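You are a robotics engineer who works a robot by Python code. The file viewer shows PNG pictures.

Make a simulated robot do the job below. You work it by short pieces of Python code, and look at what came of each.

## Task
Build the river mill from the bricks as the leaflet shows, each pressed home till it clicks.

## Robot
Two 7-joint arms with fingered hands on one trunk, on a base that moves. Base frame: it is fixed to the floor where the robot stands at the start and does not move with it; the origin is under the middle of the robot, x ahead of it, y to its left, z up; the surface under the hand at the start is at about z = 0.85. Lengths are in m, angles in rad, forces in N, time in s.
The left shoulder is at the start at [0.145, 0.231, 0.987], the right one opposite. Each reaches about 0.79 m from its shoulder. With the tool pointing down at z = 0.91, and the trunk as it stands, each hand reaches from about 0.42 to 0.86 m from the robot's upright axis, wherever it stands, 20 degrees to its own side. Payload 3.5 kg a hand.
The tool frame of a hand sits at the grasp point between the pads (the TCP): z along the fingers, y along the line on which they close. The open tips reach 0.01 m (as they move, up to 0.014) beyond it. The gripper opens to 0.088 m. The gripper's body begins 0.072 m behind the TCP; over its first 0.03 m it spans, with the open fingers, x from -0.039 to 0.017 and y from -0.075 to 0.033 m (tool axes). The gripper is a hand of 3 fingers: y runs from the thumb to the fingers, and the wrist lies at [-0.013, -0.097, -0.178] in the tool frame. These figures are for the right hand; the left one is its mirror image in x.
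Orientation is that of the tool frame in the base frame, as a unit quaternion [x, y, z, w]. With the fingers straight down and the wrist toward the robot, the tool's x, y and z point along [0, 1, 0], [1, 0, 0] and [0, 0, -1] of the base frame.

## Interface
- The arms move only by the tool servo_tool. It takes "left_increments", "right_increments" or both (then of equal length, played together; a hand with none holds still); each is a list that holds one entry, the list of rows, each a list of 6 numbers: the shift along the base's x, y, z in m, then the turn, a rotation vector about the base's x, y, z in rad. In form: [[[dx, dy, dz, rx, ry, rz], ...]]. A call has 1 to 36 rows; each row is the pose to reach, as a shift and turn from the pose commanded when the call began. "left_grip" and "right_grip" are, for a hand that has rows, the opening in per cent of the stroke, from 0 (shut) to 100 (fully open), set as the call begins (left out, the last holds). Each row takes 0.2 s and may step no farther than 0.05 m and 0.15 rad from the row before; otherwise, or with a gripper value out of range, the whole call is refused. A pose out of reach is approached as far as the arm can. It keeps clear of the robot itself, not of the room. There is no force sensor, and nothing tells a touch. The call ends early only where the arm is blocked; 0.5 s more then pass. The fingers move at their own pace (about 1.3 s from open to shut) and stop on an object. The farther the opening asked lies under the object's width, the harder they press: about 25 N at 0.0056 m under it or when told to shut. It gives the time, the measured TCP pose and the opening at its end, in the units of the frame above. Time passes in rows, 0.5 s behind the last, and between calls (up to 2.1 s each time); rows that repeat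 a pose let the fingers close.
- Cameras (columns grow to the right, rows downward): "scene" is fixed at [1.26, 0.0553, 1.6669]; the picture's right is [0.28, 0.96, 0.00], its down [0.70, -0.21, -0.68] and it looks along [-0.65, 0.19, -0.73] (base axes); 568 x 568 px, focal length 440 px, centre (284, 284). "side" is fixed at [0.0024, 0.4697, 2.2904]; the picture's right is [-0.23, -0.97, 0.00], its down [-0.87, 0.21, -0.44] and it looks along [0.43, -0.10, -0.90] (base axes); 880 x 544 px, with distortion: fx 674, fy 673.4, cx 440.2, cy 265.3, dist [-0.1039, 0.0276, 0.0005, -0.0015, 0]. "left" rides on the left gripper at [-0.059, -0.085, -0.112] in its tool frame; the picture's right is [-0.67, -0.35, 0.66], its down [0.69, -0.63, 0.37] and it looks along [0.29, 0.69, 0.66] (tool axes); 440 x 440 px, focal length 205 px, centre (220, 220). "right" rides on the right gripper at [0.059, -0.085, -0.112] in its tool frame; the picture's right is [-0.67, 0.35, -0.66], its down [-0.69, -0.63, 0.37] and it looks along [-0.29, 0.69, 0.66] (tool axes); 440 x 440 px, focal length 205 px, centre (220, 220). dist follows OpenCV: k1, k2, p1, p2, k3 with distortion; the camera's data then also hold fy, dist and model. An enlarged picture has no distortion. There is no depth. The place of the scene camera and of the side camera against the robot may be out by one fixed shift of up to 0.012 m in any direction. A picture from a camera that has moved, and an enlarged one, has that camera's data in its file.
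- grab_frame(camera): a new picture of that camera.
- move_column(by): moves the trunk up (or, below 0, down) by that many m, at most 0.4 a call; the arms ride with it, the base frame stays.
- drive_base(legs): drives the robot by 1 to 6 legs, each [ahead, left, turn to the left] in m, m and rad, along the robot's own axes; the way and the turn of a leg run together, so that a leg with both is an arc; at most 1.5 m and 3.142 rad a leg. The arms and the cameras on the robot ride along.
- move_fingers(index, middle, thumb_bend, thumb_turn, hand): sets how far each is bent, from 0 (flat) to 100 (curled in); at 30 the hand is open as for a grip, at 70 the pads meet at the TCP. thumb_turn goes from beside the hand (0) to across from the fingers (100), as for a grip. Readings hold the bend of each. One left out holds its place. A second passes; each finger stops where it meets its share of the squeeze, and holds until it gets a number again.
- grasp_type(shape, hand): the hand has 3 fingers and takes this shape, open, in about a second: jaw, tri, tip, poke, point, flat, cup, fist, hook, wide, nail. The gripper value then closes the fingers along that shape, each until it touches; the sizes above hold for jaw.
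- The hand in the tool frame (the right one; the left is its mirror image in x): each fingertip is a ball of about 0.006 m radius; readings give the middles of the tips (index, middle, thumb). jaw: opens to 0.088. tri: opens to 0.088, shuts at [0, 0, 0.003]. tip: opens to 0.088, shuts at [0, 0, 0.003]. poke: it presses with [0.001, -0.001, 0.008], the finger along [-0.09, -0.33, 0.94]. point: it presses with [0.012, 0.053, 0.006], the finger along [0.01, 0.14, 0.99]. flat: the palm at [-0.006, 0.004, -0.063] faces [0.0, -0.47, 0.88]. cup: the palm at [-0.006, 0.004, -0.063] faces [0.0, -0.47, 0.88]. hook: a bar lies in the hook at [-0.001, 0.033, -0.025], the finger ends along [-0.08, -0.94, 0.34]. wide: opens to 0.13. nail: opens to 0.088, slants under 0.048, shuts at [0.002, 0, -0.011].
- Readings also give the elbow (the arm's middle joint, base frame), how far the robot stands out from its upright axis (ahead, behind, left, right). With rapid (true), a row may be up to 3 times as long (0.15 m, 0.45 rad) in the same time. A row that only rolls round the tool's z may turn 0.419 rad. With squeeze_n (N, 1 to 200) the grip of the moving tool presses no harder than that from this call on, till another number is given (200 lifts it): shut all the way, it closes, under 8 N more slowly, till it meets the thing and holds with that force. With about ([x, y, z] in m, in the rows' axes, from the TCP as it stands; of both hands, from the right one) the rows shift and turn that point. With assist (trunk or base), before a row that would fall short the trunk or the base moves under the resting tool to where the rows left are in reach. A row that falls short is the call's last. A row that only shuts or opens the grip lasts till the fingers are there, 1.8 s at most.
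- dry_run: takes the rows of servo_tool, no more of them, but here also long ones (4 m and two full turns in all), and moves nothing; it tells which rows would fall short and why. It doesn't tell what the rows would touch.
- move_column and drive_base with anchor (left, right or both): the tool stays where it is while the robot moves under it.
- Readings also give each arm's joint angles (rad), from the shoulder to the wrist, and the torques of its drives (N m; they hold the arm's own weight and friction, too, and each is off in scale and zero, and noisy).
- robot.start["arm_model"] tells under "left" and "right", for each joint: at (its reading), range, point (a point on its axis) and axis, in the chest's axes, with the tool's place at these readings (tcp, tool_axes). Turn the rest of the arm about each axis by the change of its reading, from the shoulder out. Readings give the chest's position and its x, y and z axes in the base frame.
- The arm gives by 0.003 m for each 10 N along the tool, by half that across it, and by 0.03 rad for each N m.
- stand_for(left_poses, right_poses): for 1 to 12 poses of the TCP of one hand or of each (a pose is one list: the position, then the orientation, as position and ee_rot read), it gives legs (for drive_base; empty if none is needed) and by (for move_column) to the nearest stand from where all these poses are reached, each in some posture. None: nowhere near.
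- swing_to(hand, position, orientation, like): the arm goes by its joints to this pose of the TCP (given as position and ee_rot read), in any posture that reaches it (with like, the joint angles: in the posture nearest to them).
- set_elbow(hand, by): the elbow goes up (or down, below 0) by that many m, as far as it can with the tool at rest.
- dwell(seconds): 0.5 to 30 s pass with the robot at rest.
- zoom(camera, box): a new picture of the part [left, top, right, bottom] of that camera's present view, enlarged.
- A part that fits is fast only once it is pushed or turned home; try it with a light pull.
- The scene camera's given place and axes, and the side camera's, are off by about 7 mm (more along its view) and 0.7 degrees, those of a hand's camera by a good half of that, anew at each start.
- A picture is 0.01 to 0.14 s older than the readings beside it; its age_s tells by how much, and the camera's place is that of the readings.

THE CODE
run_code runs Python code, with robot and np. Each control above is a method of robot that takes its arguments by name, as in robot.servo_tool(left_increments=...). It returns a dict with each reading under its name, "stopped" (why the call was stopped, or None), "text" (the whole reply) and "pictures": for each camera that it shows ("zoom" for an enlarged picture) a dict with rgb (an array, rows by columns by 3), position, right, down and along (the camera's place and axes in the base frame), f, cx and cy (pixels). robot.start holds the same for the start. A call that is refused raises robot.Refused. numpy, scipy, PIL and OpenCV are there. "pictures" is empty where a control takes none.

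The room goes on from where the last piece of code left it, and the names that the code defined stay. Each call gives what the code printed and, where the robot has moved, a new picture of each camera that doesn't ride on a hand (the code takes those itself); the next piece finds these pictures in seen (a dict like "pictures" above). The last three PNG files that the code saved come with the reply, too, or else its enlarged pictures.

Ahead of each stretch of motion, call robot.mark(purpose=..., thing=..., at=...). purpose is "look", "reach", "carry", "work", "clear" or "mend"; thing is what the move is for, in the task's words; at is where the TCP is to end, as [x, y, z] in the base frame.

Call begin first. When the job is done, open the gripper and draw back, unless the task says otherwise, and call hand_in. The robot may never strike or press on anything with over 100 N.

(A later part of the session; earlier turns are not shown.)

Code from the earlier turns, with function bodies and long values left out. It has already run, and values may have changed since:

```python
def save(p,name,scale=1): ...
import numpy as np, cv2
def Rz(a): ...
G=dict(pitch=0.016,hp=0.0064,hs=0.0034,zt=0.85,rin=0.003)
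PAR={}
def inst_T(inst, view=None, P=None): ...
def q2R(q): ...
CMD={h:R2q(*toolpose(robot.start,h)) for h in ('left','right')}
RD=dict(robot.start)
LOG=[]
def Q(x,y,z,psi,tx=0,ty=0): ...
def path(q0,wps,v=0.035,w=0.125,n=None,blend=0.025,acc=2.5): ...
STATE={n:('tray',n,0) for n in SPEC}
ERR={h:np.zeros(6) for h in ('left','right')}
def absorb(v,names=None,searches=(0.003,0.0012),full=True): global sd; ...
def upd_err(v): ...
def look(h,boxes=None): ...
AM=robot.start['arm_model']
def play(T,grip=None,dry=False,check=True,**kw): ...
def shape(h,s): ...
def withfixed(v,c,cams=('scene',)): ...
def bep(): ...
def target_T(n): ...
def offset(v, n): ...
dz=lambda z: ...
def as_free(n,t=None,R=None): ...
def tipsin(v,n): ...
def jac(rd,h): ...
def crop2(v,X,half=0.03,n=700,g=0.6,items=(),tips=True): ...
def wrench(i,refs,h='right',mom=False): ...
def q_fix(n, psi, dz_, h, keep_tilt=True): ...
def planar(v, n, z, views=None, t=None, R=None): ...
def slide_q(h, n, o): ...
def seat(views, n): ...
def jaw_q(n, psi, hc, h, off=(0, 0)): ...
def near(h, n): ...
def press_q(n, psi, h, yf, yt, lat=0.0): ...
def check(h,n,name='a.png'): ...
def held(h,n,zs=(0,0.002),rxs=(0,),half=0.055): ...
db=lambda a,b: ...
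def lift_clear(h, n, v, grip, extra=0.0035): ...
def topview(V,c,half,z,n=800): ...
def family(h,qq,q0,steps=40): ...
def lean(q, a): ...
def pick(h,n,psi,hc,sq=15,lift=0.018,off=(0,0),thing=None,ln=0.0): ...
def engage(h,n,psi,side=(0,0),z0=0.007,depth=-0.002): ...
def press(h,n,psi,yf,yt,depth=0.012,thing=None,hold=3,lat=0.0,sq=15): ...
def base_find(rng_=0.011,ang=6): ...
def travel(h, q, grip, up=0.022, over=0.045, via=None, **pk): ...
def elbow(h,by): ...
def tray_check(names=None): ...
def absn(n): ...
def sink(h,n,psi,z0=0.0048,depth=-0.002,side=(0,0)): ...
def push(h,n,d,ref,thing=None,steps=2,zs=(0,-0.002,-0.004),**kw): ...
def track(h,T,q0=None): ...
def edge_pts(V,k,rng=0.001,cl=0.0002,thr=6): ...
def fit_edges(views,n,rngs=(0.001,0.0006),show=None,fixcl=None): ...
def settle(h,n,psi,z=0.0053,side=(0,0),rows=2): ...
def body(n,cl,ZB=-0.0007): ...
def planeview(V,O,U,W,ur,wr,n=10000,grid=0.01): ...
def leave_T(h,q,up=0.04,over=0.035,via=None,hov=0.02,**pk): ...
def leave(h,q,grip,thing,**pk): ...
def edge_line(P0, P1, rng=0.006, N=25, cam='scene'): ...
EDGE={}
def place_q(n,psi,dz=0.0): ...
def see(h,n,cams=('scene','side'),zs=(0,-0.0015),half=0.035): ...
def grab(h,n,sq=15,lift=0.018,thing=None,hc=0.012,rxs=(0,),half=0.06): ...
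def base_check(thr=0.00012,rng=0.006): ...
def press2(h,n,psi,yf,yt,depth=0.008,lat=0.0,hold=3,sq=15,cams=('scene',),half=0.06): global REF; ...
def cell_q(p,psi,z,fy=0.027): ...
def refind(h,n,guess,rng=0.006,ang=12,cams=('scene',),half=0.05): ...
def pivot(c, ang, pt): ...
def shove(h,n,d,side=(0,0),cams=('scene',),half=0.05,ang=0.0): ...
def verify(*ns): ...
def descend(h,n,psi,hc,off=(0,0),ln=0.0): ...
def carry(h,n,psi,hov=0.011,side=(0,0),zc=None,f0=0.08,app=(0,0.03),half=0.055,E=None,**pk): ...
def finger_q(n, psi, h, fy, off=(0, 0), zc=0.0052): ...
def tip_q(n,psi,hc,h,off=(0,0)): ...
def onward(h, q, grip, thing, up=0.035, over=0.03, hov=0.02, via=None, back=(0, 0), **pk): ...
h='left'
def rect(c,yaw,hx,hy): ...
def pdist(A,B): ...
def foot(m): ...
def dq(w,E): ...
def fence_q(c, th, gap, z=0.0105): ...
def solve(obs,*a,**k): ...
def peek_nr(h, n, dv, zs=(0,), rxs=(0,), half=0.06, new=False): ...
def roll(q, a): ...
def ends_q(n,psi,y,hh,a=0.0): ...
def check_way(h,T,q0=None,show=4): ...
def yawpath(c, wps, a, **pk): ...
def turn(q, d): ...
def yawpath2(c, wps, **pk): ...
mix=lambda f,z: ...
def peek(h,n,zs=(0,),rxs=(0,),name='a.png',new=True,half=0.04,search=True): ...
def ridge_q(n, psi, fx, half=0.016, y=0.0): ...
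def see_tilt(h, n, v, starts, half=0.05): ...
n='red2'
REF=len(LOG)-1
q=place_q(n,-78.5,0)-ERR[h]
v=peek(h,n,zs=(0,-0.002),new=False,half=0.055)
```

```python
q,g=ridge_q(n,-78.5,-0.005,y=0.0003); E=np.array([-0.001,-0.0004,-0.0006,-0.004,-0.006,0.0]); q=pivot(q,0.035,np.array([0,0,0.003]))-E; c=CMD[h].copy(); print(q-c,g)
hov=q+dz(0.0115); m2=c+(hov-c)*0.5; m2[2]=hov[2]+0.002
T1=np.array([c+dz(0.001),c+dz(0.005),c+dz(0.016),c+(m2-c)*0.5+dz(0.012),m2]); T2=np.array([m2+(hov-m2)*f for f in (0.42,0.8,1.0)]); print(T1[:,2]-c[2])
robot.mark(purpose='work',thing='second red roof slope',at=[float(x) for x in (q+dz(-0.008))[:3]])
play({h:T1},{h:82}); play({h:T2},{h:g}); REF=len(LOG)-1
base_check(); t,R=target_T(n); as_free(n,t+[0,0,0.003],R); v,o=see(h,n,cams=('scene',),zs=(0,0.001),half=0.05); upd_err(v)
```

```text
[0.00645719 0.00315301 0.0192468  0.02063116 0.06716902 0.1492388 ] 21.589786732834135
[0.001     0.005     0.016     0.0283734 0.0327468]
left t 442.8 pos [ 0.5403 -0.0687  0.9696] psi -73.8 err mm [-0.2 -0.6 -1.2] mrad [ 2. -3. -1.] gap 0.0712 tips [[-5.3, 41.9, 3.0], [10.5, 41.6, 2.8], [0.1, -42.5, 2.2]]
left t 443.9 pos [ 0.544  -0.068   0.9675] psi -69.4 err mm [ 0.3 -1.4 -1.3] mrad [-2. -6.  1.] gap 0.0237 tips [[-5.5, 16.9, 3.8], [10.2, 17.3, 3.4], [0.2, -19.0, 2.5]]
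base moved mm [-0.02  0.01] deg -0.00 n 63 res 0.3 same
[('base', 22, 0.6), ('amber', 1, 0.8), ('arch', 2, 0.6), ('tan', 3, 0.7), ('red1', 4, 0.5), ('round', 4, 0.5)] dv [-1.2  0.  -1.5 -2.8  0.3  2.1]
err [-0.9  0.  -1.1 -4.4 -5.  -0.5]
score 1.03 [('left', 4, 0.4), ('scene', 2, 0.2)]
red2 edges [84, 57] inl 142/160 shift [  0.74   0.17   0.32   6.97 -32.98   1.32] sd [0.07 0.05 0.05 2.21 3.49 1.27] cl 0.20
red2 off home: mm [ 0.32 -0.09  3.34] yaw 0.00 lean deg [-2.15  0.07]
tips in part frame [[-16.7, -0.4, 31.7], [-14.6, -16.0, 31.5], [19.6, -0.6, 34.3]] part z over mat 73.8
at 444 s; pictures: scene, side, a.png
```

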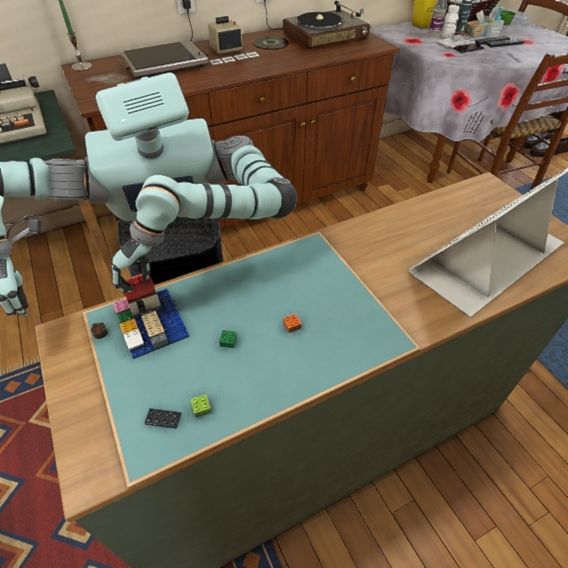

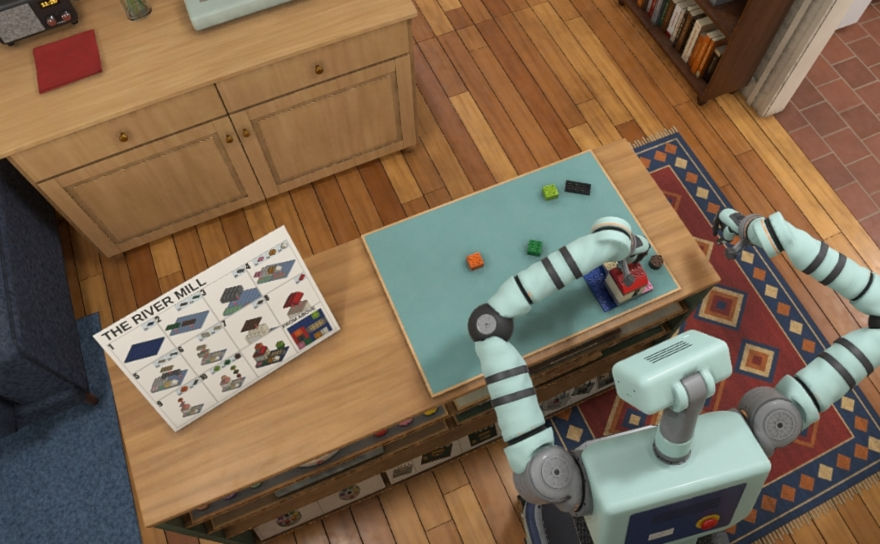

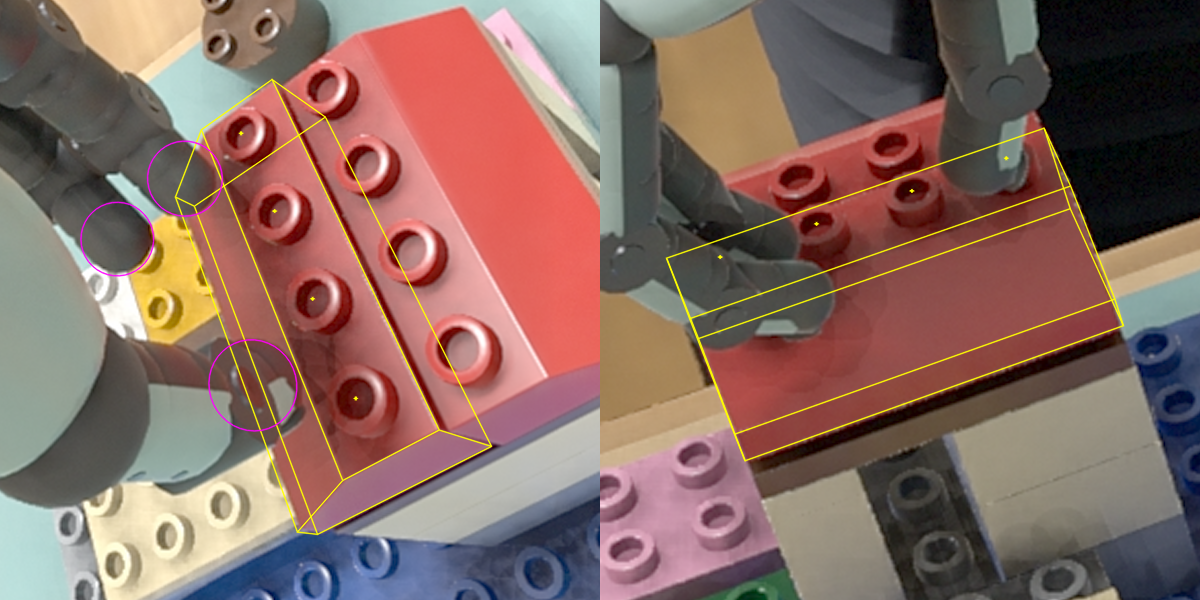

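```python
q,g=ridge_q(n,-78.5,-0.005,y=0.0005); q=pivot(q,0.035,np.array([0,0,0.003]))-ERR[h]; print(q-CMD[h])
play({h:np.array([q+dz(0.006),q+dz(0.001),q+dz(-0.004),q+dz(-0.009)])})
print('force',wrench(len(LOG)-1,[REF],h)[0]); base_check(); t,R=target_T(n); as_free(n,t,R); v,o=see(h,n,cams=('scene',),zs=(0,0.001,0.002,0.003),half=0.05)
```

```text
[-0.00031342 -0.00047444 -0.01097744  0.00043313 -0.00096913  0.00047713]
left t 445.0 pos [ 0.5434 -0.0683  0.9572] psi -69.5 err mm [ 0.  -1.3  8.3] mrad [-11.  -6.  -1.] gap 0.0193 tips [[-5.9, 14.6, 2.6], [9.5, 14.7, 2.9], [0.7, -17.4, 3.3]]
force [  4.7  -0.8 -28.5]
base moved mm [-0.01  0.02] deg -0.01 n 63 res 0.3 same
[('base', 23, 0.5), ('amber', 1, 1.1), ('arch', 2, 0.8), ('tan', 3, 0.6), ('red1', 4, 0.5), ('round', 4, 0.5)] dv [-2.4  1.1 -1.4 -1.6  0.3  1.9]
err [ -1.6  -1.2   8.5 -12.8  -6.7   1.1]
score 0.86 [('left', 3, 0.2), ('scene', 1, 0.3)]
red2 edges [77, 52] inl 120/146 shift [ 0.34 -0.17  0.09 -6.35 -6.05  4.93] sd [0.09 0.06 0.06 2.68 4.47 1.63] cl 0.20
red2 off home: mm [-0.19 -0.25  0.43] yaw 0.10 lean deg [-0.46  0.41]
tips in part frame [[-16.0, 2.1, 25.6], [-13.7, -13.1, 25.2], [16.6, 0.6, 26.0]] part z over mat 70.9
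at 445 s; pictures: scene, side, a.png
```

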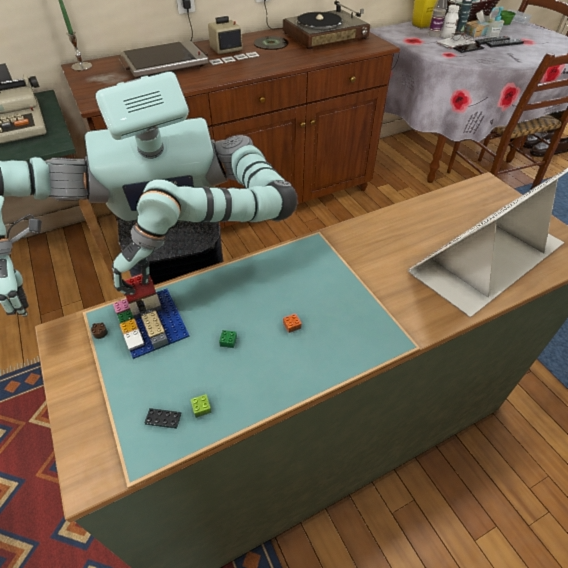

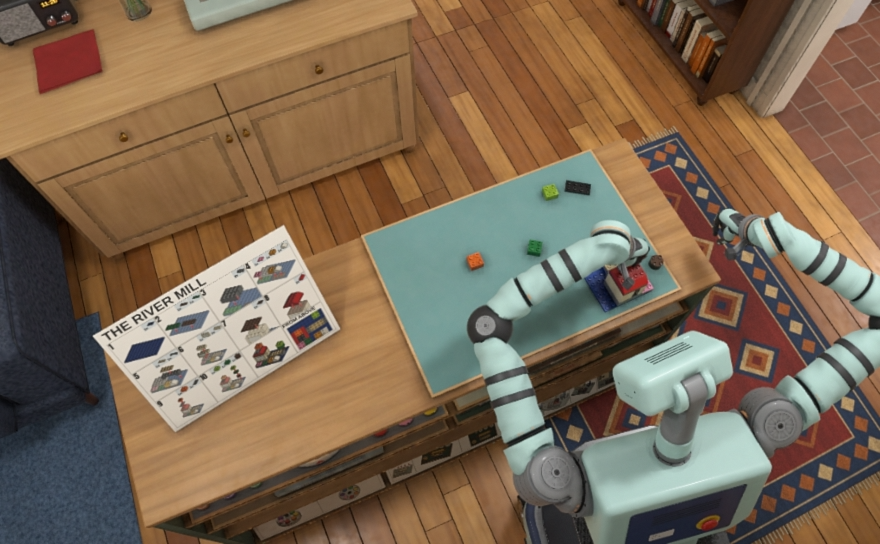

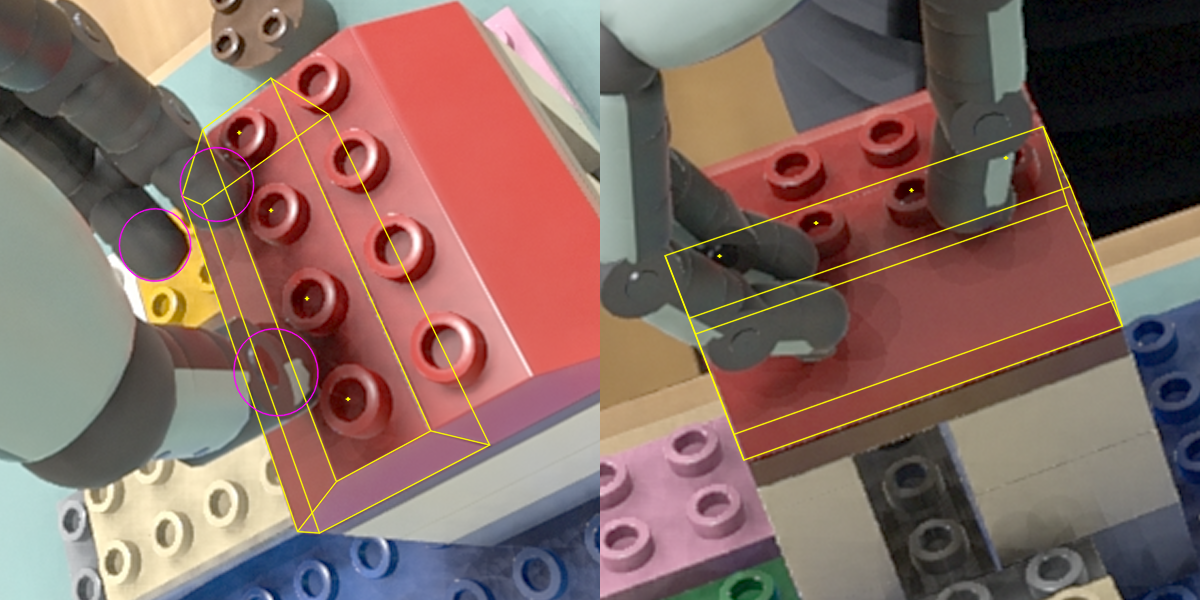

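```python
STATE[n]=('on',n,bep()); vv=v['vv']; seat(vv,n); seat(vv,'red1')
t0,_=target_T(n); save(np.hstack([crop2(V_,t0+[0,0,0.006],0.045,750,tips=False) for V_ in vv]),'b.png')
```

```text
red2 seat: z 0.53 +- 0.09 lean [ 0.31 -1.38] res [0.5 0.2 0.4 0.4]
red1 seat: z -0.05 +- 0.06 lean [0.08 0.09] res [0.4 0.5 0.3 0.7 0.5 0.7]
at 445 s; pictures: b.png
```

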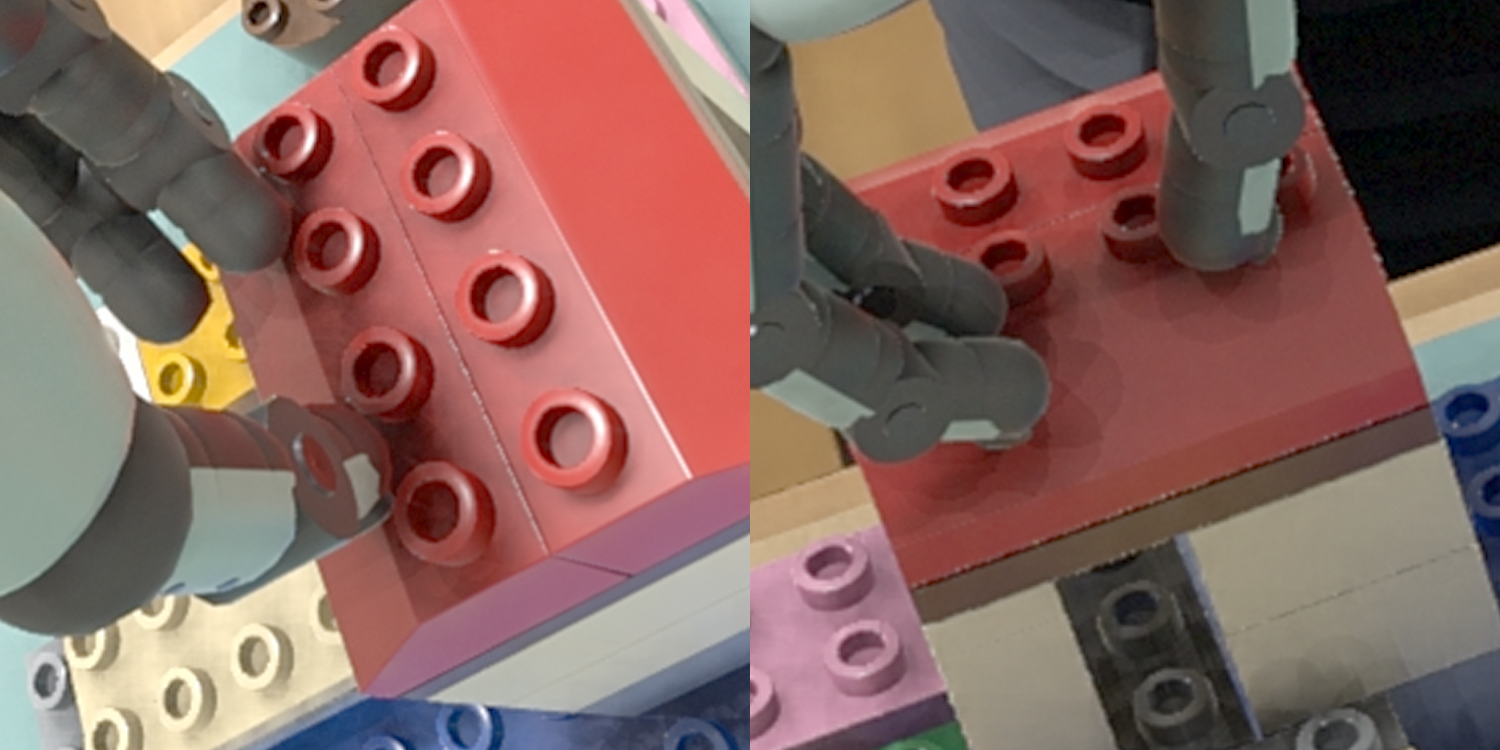

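```python
c=CMD[h].copy(); q=pivot(c,0.015,np.array([0,-0.016,0.003]))+dz(-0.003)+db(0.001,0)
play({h:np.array([c+(q-c)*0.55,q])})
print('force',wrench(len(LOG)-1,[REF],h)[0]); base_check(); STATE[n]=('on',n,bep())
v=look(h); absorb(v,absn(n),full=False); vv=withfixed(v,t0+[0,0,0.02]); seat(vv,n); tipsin(v,n)
save(np.hstack([crop2(V_,t0+[0,0,0.006],0.045,750,tips=False) for V_ in vv]),'b.png')
```

```text
left t 445.8 pos [ 0.5449 -0.0698  0.9564] psi -69.1 err mm [ 0.5 -2.9 10.8] mrad [-26.  -8.   5.] gap 0.0172 tips [[-5.1, 12.7, 3.2], [9.5, 14.7, 2.9], [0.4, -16.0, 3.3]]
force [  3.8   1.9 -37.1]
base moved mm [-0.04  0.04] deg -0.02 n 62 res 0.3 same
[('base', 22, 0.5), ('amber', 1, 1.2), ('arch', 2, 0.2), ('tan', 3, 0.8), ('red1', 4, 0.4), ('round', 3, 0.7)] dv [-0.5  0.4 -0.3 -0.3  1.5  1.4]
red2 seat: z 0.24 +- 0.08 lean [ 0.26 -0.49] res [0.5 0.2 0.2 0.3 0.8]
tips in part frame [[-14.8, 1.1, 25.8], [-14.4, -13.6, 26.0], [14.4, 0.4, 26.5]] part z over mat 70.5
at 446 s; pictures: scene, side, b.png
```

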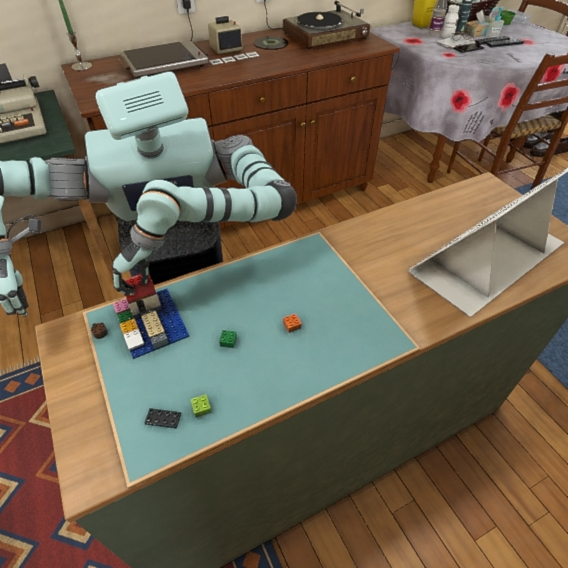

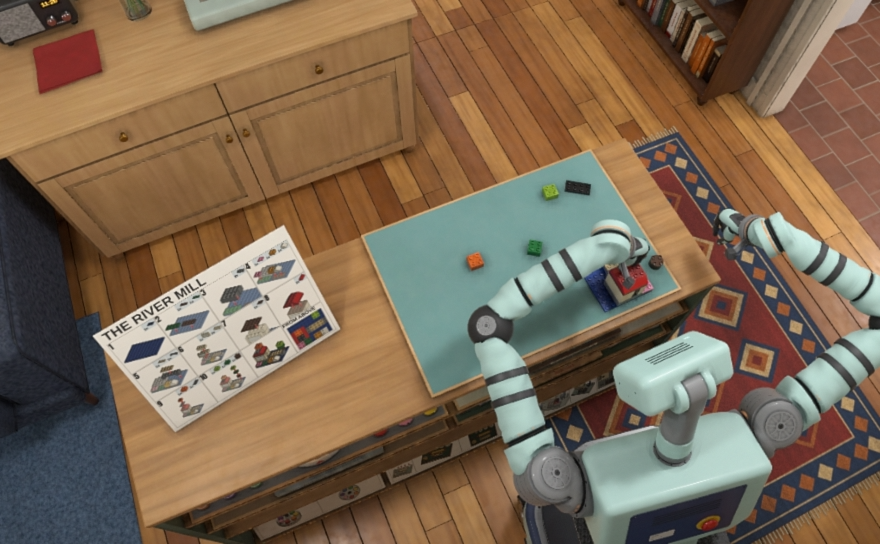

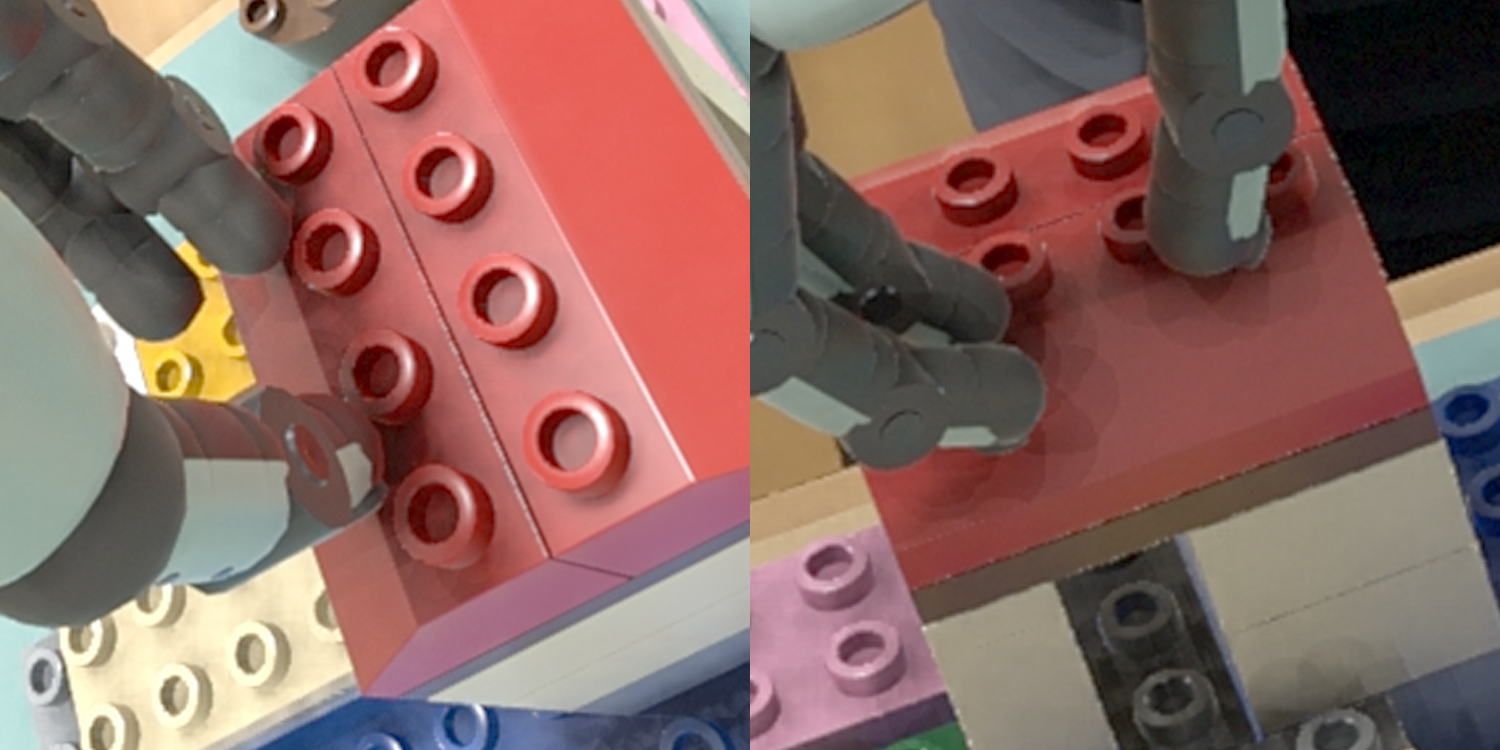

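```python
c=CMD[h].copy(); q=c+dz(-0.0022)+db(0.0016,0.0005)
play({h:np.array([c+(q-c)*0.55,q])})
print('force',wrench(len(LOG)-1,[REF],h)[0]); base_check(); STATE[n]=('on',n,bep())
v=look(h); absorb(v,absn(n),full=False); vv=withfixed(v,t0+[0,0,0.02]); seat(vv,n); tipsin(v,n)
save(np.hstack([crop2(V_,t0+[0,0,0.006],0.045,750,tips=False) for V_ in vv]),'b.png')
```

```text
left t 446.7 pos [ 0.5443 -0.0682  0.9568] psi -69.3 err mm [-1.5 -2.2 13.4] mrad [-27.  -8.   3.] gap 0.0176 tips [[-4.9, 14.0, 3.5], [9.5, 14.7, 2.9], [0.4, -16.0, 3.3]]
force [ -1.2  -1.7 -42.8]
base moved mm [-0.07  0.06] deg -0.02 n 64 res 0.3 same
[('base', 23, 0.5), ('amber', 1, 0.8), ('arch', 2, 0.6), ('tan', 3, 0.5), ('red1', 4, 0.4), ('round', 4, 0.8)] dv [-2.1  0.2 -0.5 -0.8  0.7  1.8]
red2 seat: z 0.11 +- 0.08 lean [0.23 0.02] res [0.3 0.3 0.7 0.2 0.5]
tips in part frame [[-15.2, 0.2, 25.2], [-13.6, -14.1, 25.7], [15.2, -0.1, 26.1]] part z over mat 70.5
at 447 s; pictures: scene, side, b.png
```

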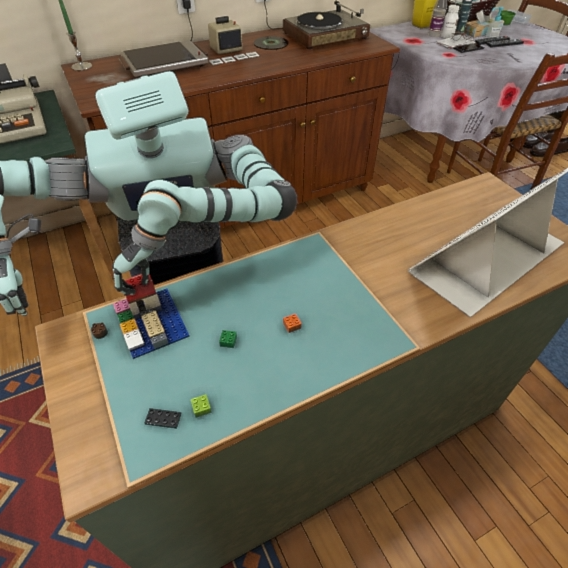

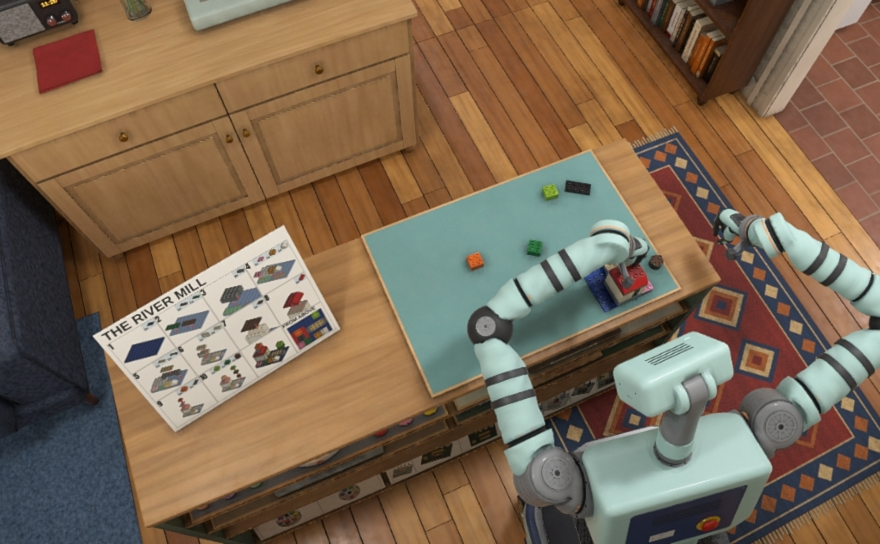

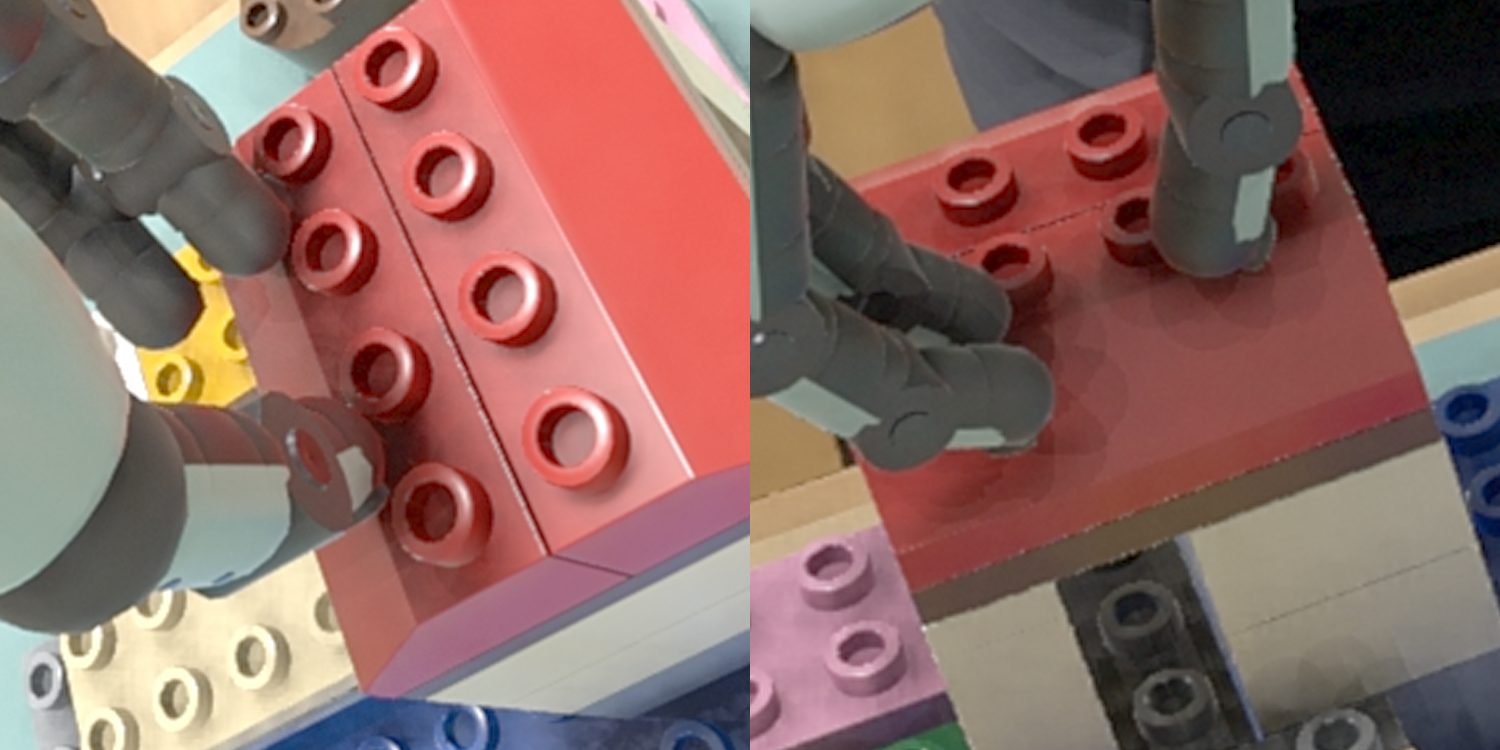

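```python
prev=None
for i,(rd,cm) in enumerate(LOG):
    if 204<rd['t']<300 and prev is not None:
        for hh in ('left','right'):
            if np.abs(cm[hh]-prev[hh]).max()>0.004: print(i,hh[0],round(rd['t'],1),(cm[hh][:3]*1e3).round(0),np.degrees(cm[hh][5]).round(0),'z meas %.1f'%((rd[hh+'_position'][2]-G['zt'])*1e3),'gap',rd[hh+'_finger_gap'])
    prev=cm
print(RD['right_joint angles'],RD['right_elbow'],RD['right_shape'],np.array(AM['right']['range']).round(2).tolist())
```

```text
103 l 204.2 [566. 424. 888.] -65.0 z meas 82.8 gap 0.0402
105 l 210.1 [564. 424. 874.] -65.0 z meas 16.7 gap 0.0402
107 l 212.5 [564. 424. 892.] -65.0 z meas 34.6 gap 0.0247
108 l 216.5 [592. -98. 897.] -81.0 z meas 40.0 gap 0.0247
109 l 217.4 [592. -98. 892.] -81.0 z meas 33.1 gap 0.0247
110 l 218.7 [592. -98. 884.] -81.0 z meas 29.9 gap 0.0249
111 l 219.4 [592. -98. 878.] -81.0 z meas 27.7 gap 0.0253
112 l 224.4 [436. 334. 893.] 37.0 z meas 35.6 gap 0.0404
113 l 225.3 [435. 334. 872.] 37.0 z meas 14.6 gap 0.0404
115 l 227.6 [435. 334. 890.] 37.0 z meas 31.6 gap 0.0251
116 l 232.7 [627. -91. 896.] -81.0 z meas 39.0 gap 0.0251
117 l 233.4 [621. -93. 890.] -81.0 z meas 31.6 gap 0.0251
118 l 234.5 [621. -94. 882.] -81.0 z meas 26.9 gap 0.0251
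119 l 235.1 [621. -94. 876.] -81.0 z meas 24.0 gap 0.0251
120 l 240.6 [780. 226. 896.] -22.0 z meas 39.2 gap 0.0416
120 r 240.6 [ 636. -164.  882.] 10.0 z meas 25.7 gap 0.0401
121 r 241.4 [ 638. -163.  866.] 10.0 z meas 11.1 gap 0.0401
123 r 243.8 [ 638. -163.  882.] 10.0 z meas 24.8 gap 0.0192
124 r 245.9 [ 516. -114.  892.] 10.0 z meas 36.1 gap 0.0
125 r 247.8 [ 636. -164.  869.] 8.0 z meas 10.2 gap 0.0393
127 r 250.2 [ 639. -180.  869.] 11.0 z meas 12.2 gap 0.0258
128 r 252.3 [ 632. -142.  869.] 11.0 z meas 10.8 gap 0.0405
130 r 255.4 [ 638. -161.  867.] 11.0 z meas 10.9 gap 0.0103
131 r 257.2 [ 647. -191.  864.] 13.0 z meas 8.3 gap 0.0392
133 r 259.5 [ 644. -177.  878.] 13.0 z meas 21.1 gap 0.027
134 r 261.5 [ 516. -124.  886.] 7.0 z meas 28.0 gap 0.027
136 r 263.0 [ 515. -121.  880.] 7.0 z meas 24.4 gap 0.0274
137 r 264.4 [ 515. -109.  899.] 9.0 z meas 42.3 gap 0.0358
138 r 265.9 [ 516. -112.  891.] 6.0 z meas 34.9 gap 0.0123
139 r 266.8 [ 515. -110.  890.] 9.0 z meas 35.3 gap 0.0094
140 r 267.7 [ 514. -109.  890.] 8.0 z meas 33.4 gap 0.0088
142 r 269.5 [ 514. -111.  880.] 8.0 z meas 29.6 gap 0.0083
143 l 271.9 [781. 226. 875.] -22.0 z meas 17.1 gap 0.0416
143 r 271.9 [ 560. -290.  970.] 0.0 z meas 111.0 gap 0.0073
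145 l 273.9 [781. 226. 893.] -22.0 z meas 35.4 gap 0.0251
146 l 277.4 [640. -38. 893.] -80.0 z meas 33.3 gap 0.0251
147 l 278.2 [638. -41. 888.] -80.0 z meas 29.0 gap 0.0251
148 l 279.1 [638. -41. 883.] -80.0 z meas 27.2 gap 0.0251
149 l 280.3 [628. -43. 908.] -80.0 z meas 49.2 gap 0.0346
150 l 282.1 [601. -47. 890.] -81.0 z meas 35.7 gap 0.0045
151 l 283.0 [600. -46. 921.] -80.0 z meas 61.9 gap 0.0039
152 l 287.4 [544. 286. 884.] 42.0 z meas 24.5 gap 0.0396
153 l 291.2 [574. 435. 876.] 11.0 z meas 18.0 gap 0.0407
154 l 292.4 [570. 456. 876.] 5.0 z meas 17.4 gap 0.0407
155 l 294.2 [594. 471. 883.] 11.0 z meas 24.7 gap 0.0405
156 l 295.1 [595. 469. 866.] 11.0 z meas 6.3 gap 0.0405
158 l 297.4 [598. 451. 880.] 11.0 z meas 20.8 gap 0.0285
[2.442, 1.735, -1.714, 2.023, -2.0, 1.414, -2.705] [0.2373, -0.4961, 1.1013] tip [[-1.15, 2.97], [-0.4, 2.57], [-2.57, 2.57], [0.03, 2.51], [-2.86, 2.86], [-2.86, 2.86], [-3.0, 3.0]]
at 447 s; pictures: none, as the robot has not moved
```

```python
t,R=inst_T(STATE['black']); yb=np.degrees(np.arctan2(R[1,0],R[0,0])); print(t,yb, ERR['right'])
def rcell_q(c,ps,z=0.0153,fy=0.044,ln=0.0):
    # right hand: index in the plate's middle cell, middle finger in the next cell to its right
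    p=np.r_[c[:2],G['zt']+z-0.003]+Rz(np.radians(ps))@[0,-0.008,0]; q=lean(Q(0,0,0,ps),ln); q[:3]=p-q2R(q)@[-0.002,fy,0.003]; return q
psB=yb+90
for ln in (0,-0.03,-0.05):
    qB=rcell_q(t,psB,ln=ln); c=CMD['right']; T=path(c,[qB+dz(0.05),qB+dz(0.02),qB]); tr=check_way('right',T,show=20); play({'right':T},dry=True)
Or,ar=EDGE['right']; Or=np.r_[Or[:2],0]; r1=np.array([np.cos(ar),np.sin(ar),0]); r2=np.array([-np.sin(ar),np.cos(ar),0])
print(edge_line([0.70,-0.169],[0.86,-0.139]),EDGE['right'])
```

```text
[ 0.81792732 -0.05974951  0.85771682] -114.1238475612548 [-0.00120951  0.00050717 -0.00021552  0.00855648 -0.00704613  0.00045262]
rows 14 elbow min 1.038 margin (np.float64(0.3), np.int64(4))
   0 [ 0.57 -0.28  0.97 -0.   -0.   -0.01] [ 2.44  1.64 -1.72  1.99 -2.02  1.44 -2.66] [ 0.26 -0.48  1.11]
   13 [ 0.78 -0.05  0.87  0.    0.   -0.42] [ 2.17  0.29 -1.74  0.45 -2.07  1.47 -2.47] [ 0.43 -0.15  1.04]
DRY 14 ok
rows 14 elbow min 1.042 margin (np.float64(0.35), np.int64(7))
   0 [ 0.57 -0.28  0.97 -0.   -0.   -0.01] [ 2.44  1.64 -1.72  1.99 -2.02  1.44 -2.66] [ 0.26 -0.48  1.11]
   13 [ 0.78 -0.05  0.87 -0.01 -0.03 -0.42] [ 2.18  0.33 -1.74  0.55 -2.11  1.45 -2.39] [ 0.43 -0.16  1.04]
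DRY 14 ok
rows 14 elbow min 1.044 margin (np.float64(0.35), np.int64(7))
   0 [ 0.57 -0.28  0.97 -0.   -0.   -0.01] [ 2.44  1.64 -1.72  1.99 -2.03  1.44 -2.66] [ 0.26 -0.48  1.11]
   13 [ 0.78 -0.05  0.87 -0.02 -0.05 -0.42] [ 2.18  0.35 -1.74  0.59 -2.14  1.45 -2.35] [ 0.43 -0.17  1.04]
DRY 14 ok
edge [ 0.7011 -0.1749  0.857 ] angle 0.1836 n 25 res 0.03
(array([ 0.70111266, -0.17493417,  0.85701682]), np.float64(0.183597786988526)) (array([ 0.66012736, -0.18265499,  0.85701682]), np.float64(0.18415039189816026))
at 447 s; pictures: scene, side, 2845_zoom.png, 2846_zoom.png, 2847_zoom.png
```

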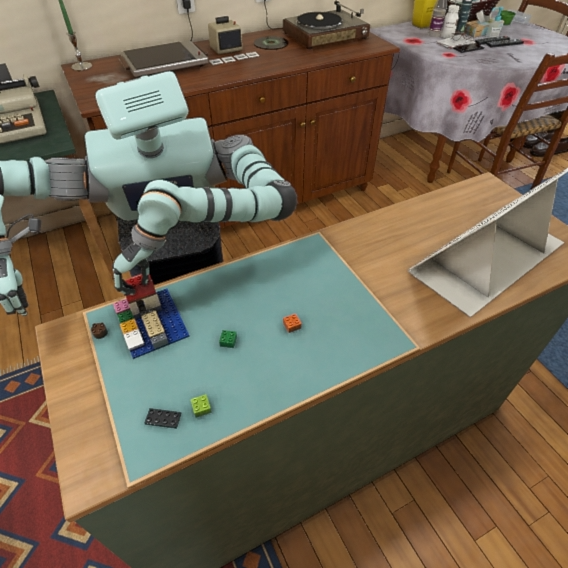

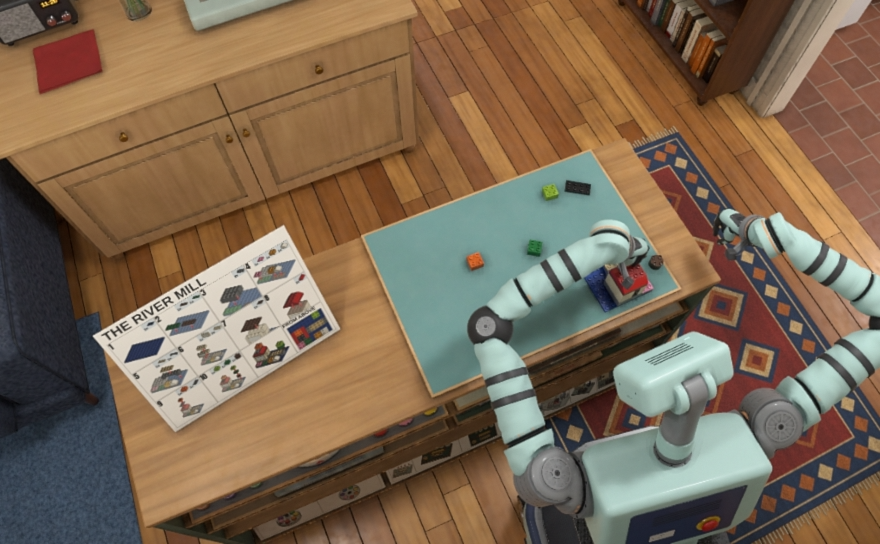

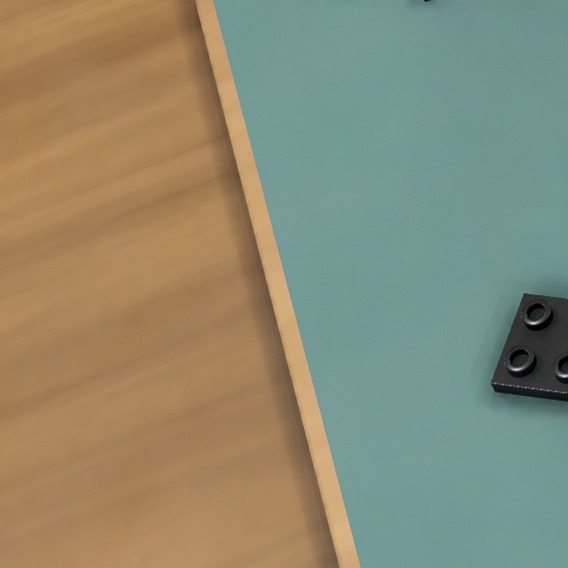

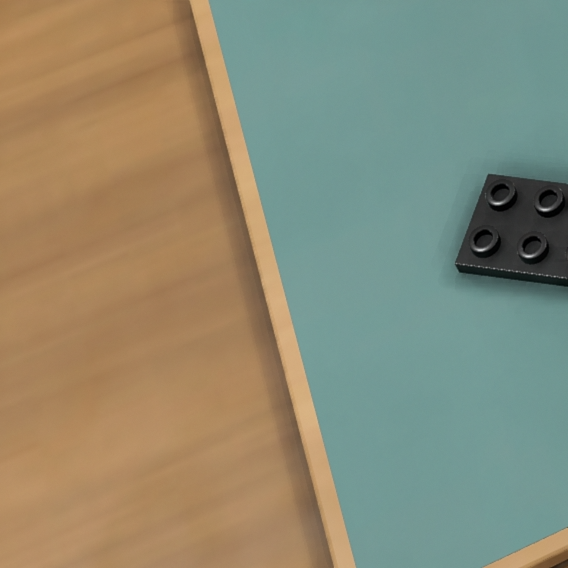

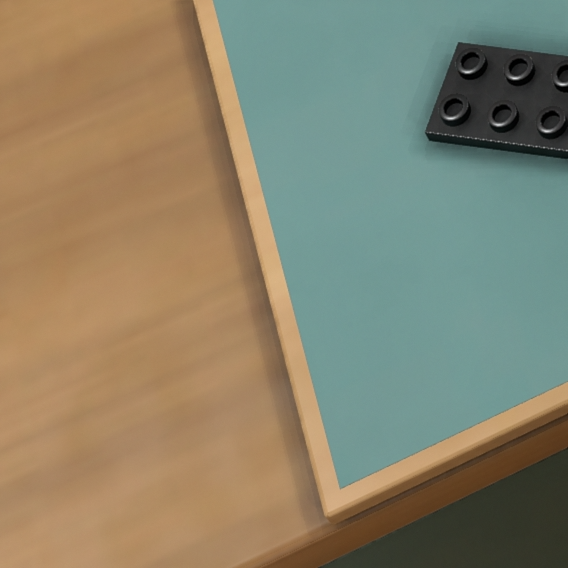

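```python
STATE['red2']=('on','red2',bep())
qO=jaw_q('orange',8,0.011,'left')-np.array([0,-0.0015,-0.001,0.003,0,0]); c0=CMD['left'].copy(); c=c0+db(-0.002,-0.0005)
TL=path(c,[c+dz(0.04),qO+dz(0.065),qO+dz(0.025)],blend=0.015); TL=np.vstack([c0+db(-0.001,0)+dz(0.007),c+dz(0.016),TL[np.argmax(TL[:,2]>c[2]+0.023):]]); check_way('left',TL,show=30)
ER=np.array([-0.0005,0.001,-0.0005,0.003,-0.002,0]); qB=rcell_q(t,psB,ln=-0.015)-ER; TR=path(CMD['right'],[qB+dz(0.05),qB+dz(0.02)],n=len(TL)-4)
play({'left':TL},dry=True)
robot.mark(purpose='reach',thing='black 2x4 plate',at=[float(x) for x in qB[:3]])
play({'left':TL[:4]}); play({'left':TL[4:],'right':TR},{'left':48}); print(RD['left_elbow'],RD['right_elbow'])
shape('right','jaw')
verify('red2','red1'); h='right'; n='black'; v=near(h,n)
```

```text
rows 17 elbow min 1.036 margin (np.float64(0.71), np.int64(5))
   0 [ 0.54 -0.07  0.95  0.05  0.02 -1.21] [ 2.    0.67 -0.99  1.53  2.1  -1.57  0.59] [0.44 0.27 1.04]
   16 [ 0.67  0.24  0.9  -0.    0.    0.14] [ 1.86  1.26 -1.21  1.63  1.68 -1.56  1.46] [0.36 0.43 1.04]
DRY 17 ok
left t 448.0 pos [ 0.5513 -0.0458  0.9804] psi -64.0 err mm [-1.3  0.3 -0. ] mrad [-3. -1.  5.] gap 0.0181 tips [[-4.5, 16.5, 4.2], [9.5, 14.7, 2.9], [-0.4, -17.3, 2.8]]
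left t 451.8 pos [0.6732 0.2425 0.8963] psi 8.0 err mm [ 0.2 -2.5 -2.4] mrad [ 3. -3.  1.] gap 0.0404 tips [[-4.4, 27.1, 2.5], [9.6, 26.9, 3.2], [-0.7, -27.8, 2.9]]
right t 451.8 pos [ 0.7766 -0.049   0.8929] psi -24.1 err mm [ 0.8 -0.8  0. ] mrad [ 2. -3.  1.] gap 0.0073 tips [[0.6, 9.4, 4.2], [-7.3, -2.7, -40.1], [-0.3, -11.5, 2.9]]
[0.3699, 0.4293, 1.0426] [0.4359, -0.1923, 1.0637]
right t 452.7 pos [ 0.7767 -0.049   0.8929] psi -24.1 err mm [ 0.9 -0.8  0. ] mrad [ 2. -3.  1.] gap 0.08 tips [[5.0, 46.2, 2.9], [-9.0, 47.2, 3.0], [0.8, -47.1, 2.0]]
base moved mm [-0.12  0.02] deg -0.01 n 24 res 0.2 NEW
red2 seat: z 0.40 +- 0.32 lean [ 0.03 -0.38] res [0.5 0.4 0.3 0.3]
red1 seat: z 0.28 +- 0.25 lean [-0.21 -0.07] res [0.1 0.2 0.3 0.3]
[('lime', 4, 0.3)] dv [-0.3  0.3  0.3  0.1 -0.1  0.4]
err [ 0.4 -0.7 -1.3  2.5 -1.2 -0.5]
black coarse [ 1.1838e+00  0.0000e+00 -3.0000e-04  0.0000e+00] [('right', 6, np.float64(0.6)), ('scene', 6, np.float64(0.8))] [ 0.8177 -0.0597 -1.9936]
moved [-0.2  0.1 -1.7]
tips in part frame [[2.2, 3.9, 31.6], [16.2, 4.9, 31.6], [6.6, -89.4, 31.2]] part z over mat 0.0
at 453 s; pictures: scene, side, a.png
```

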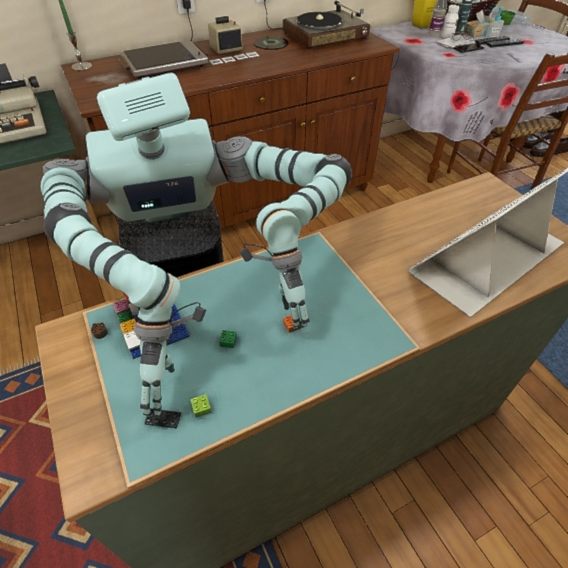

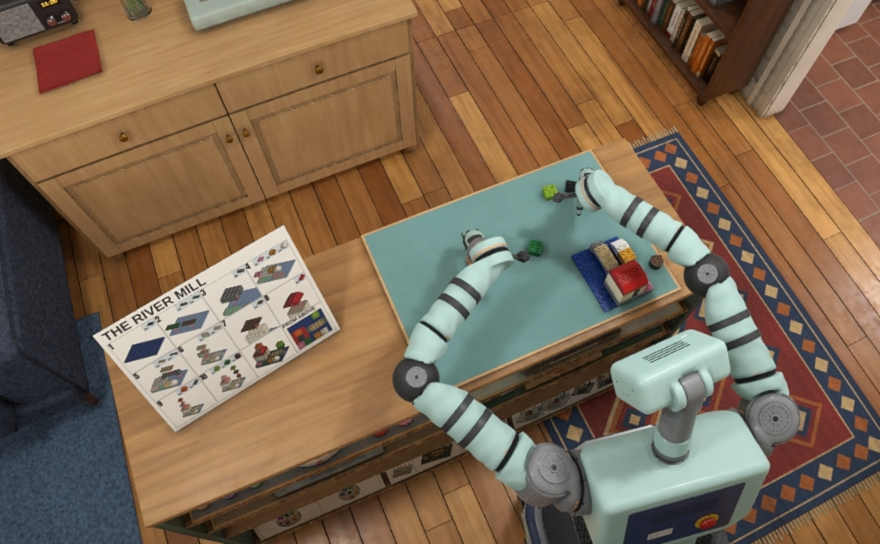

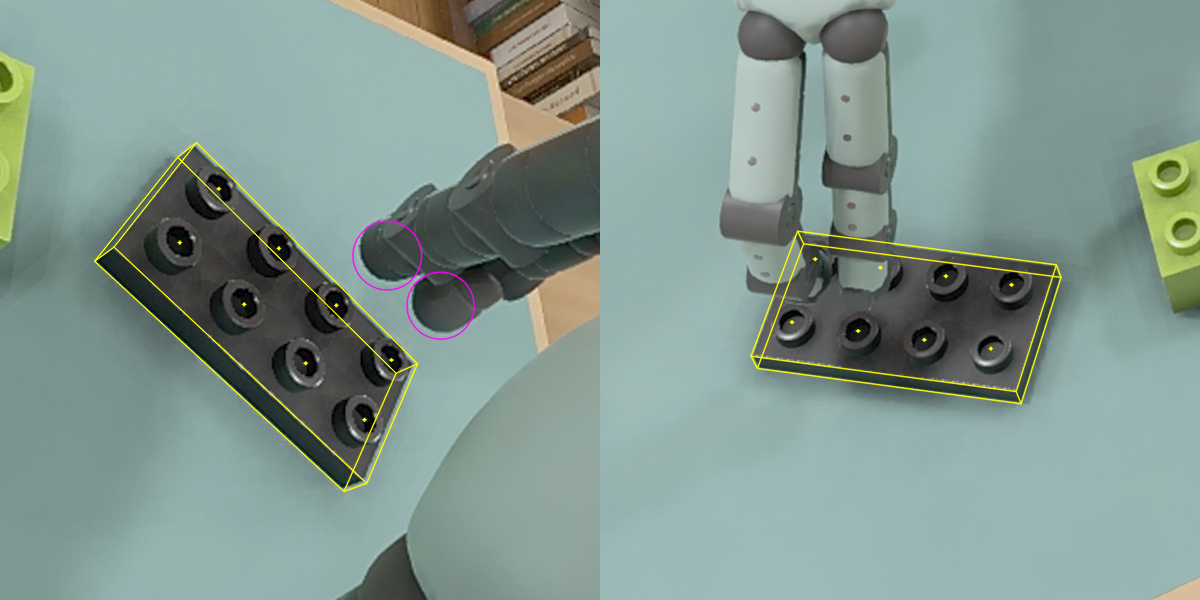

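```python
t,R=inst_T(STATE[n]); psB=np.degrees(np.arctan2(R[1,0],R[0,0]))+90
q0=rcell_q(t,psB,z=0.0156,ln=-0.015)-ERR[h]; c=CMD[h].copy()
play({h:np.array([c+(q0+dz(0.017)-c),q0+dz(0.010),q0+dz(0.003),q0])},{h:86})
v=refind(h,n,PAR[STATE[n]].copy(),rng=0.003,ang=5,half=0.05)
```

```text
right t 454.3 pos [ 0.7759 -0.0471  0.8751] psi -24.2 err mm [ 1.2 -0.8  1.2] mrad [-0. -3. -1.] gap 0.0759 tips [[4.5, 44.8, 3.2], [-9.0, 43.9, 3.6], [-0.4, -43.8, 2.9]]
[('lime', 4, 0.3)] dv [ 0.4 -1.3  0.4 -1.  -0.2  0.1]
err [ 0.1 -0.6  0.1  1.  -2.4  0.9]
black coarse [0.9638 0.     0.     0.    ] [('right', 6, np.float64(0.9)), ('scene', 5, np.float64(1.1))] [ 0.8178 -0.0597 -1.9913]
tips in part frame [[1.5, 0.4, 13.8], [15.0, -0.5, 13.4], [6.3, -88.2, 12.6]] part z over mat 0.0
at 454 s; pictures: scene, side, a.png
```

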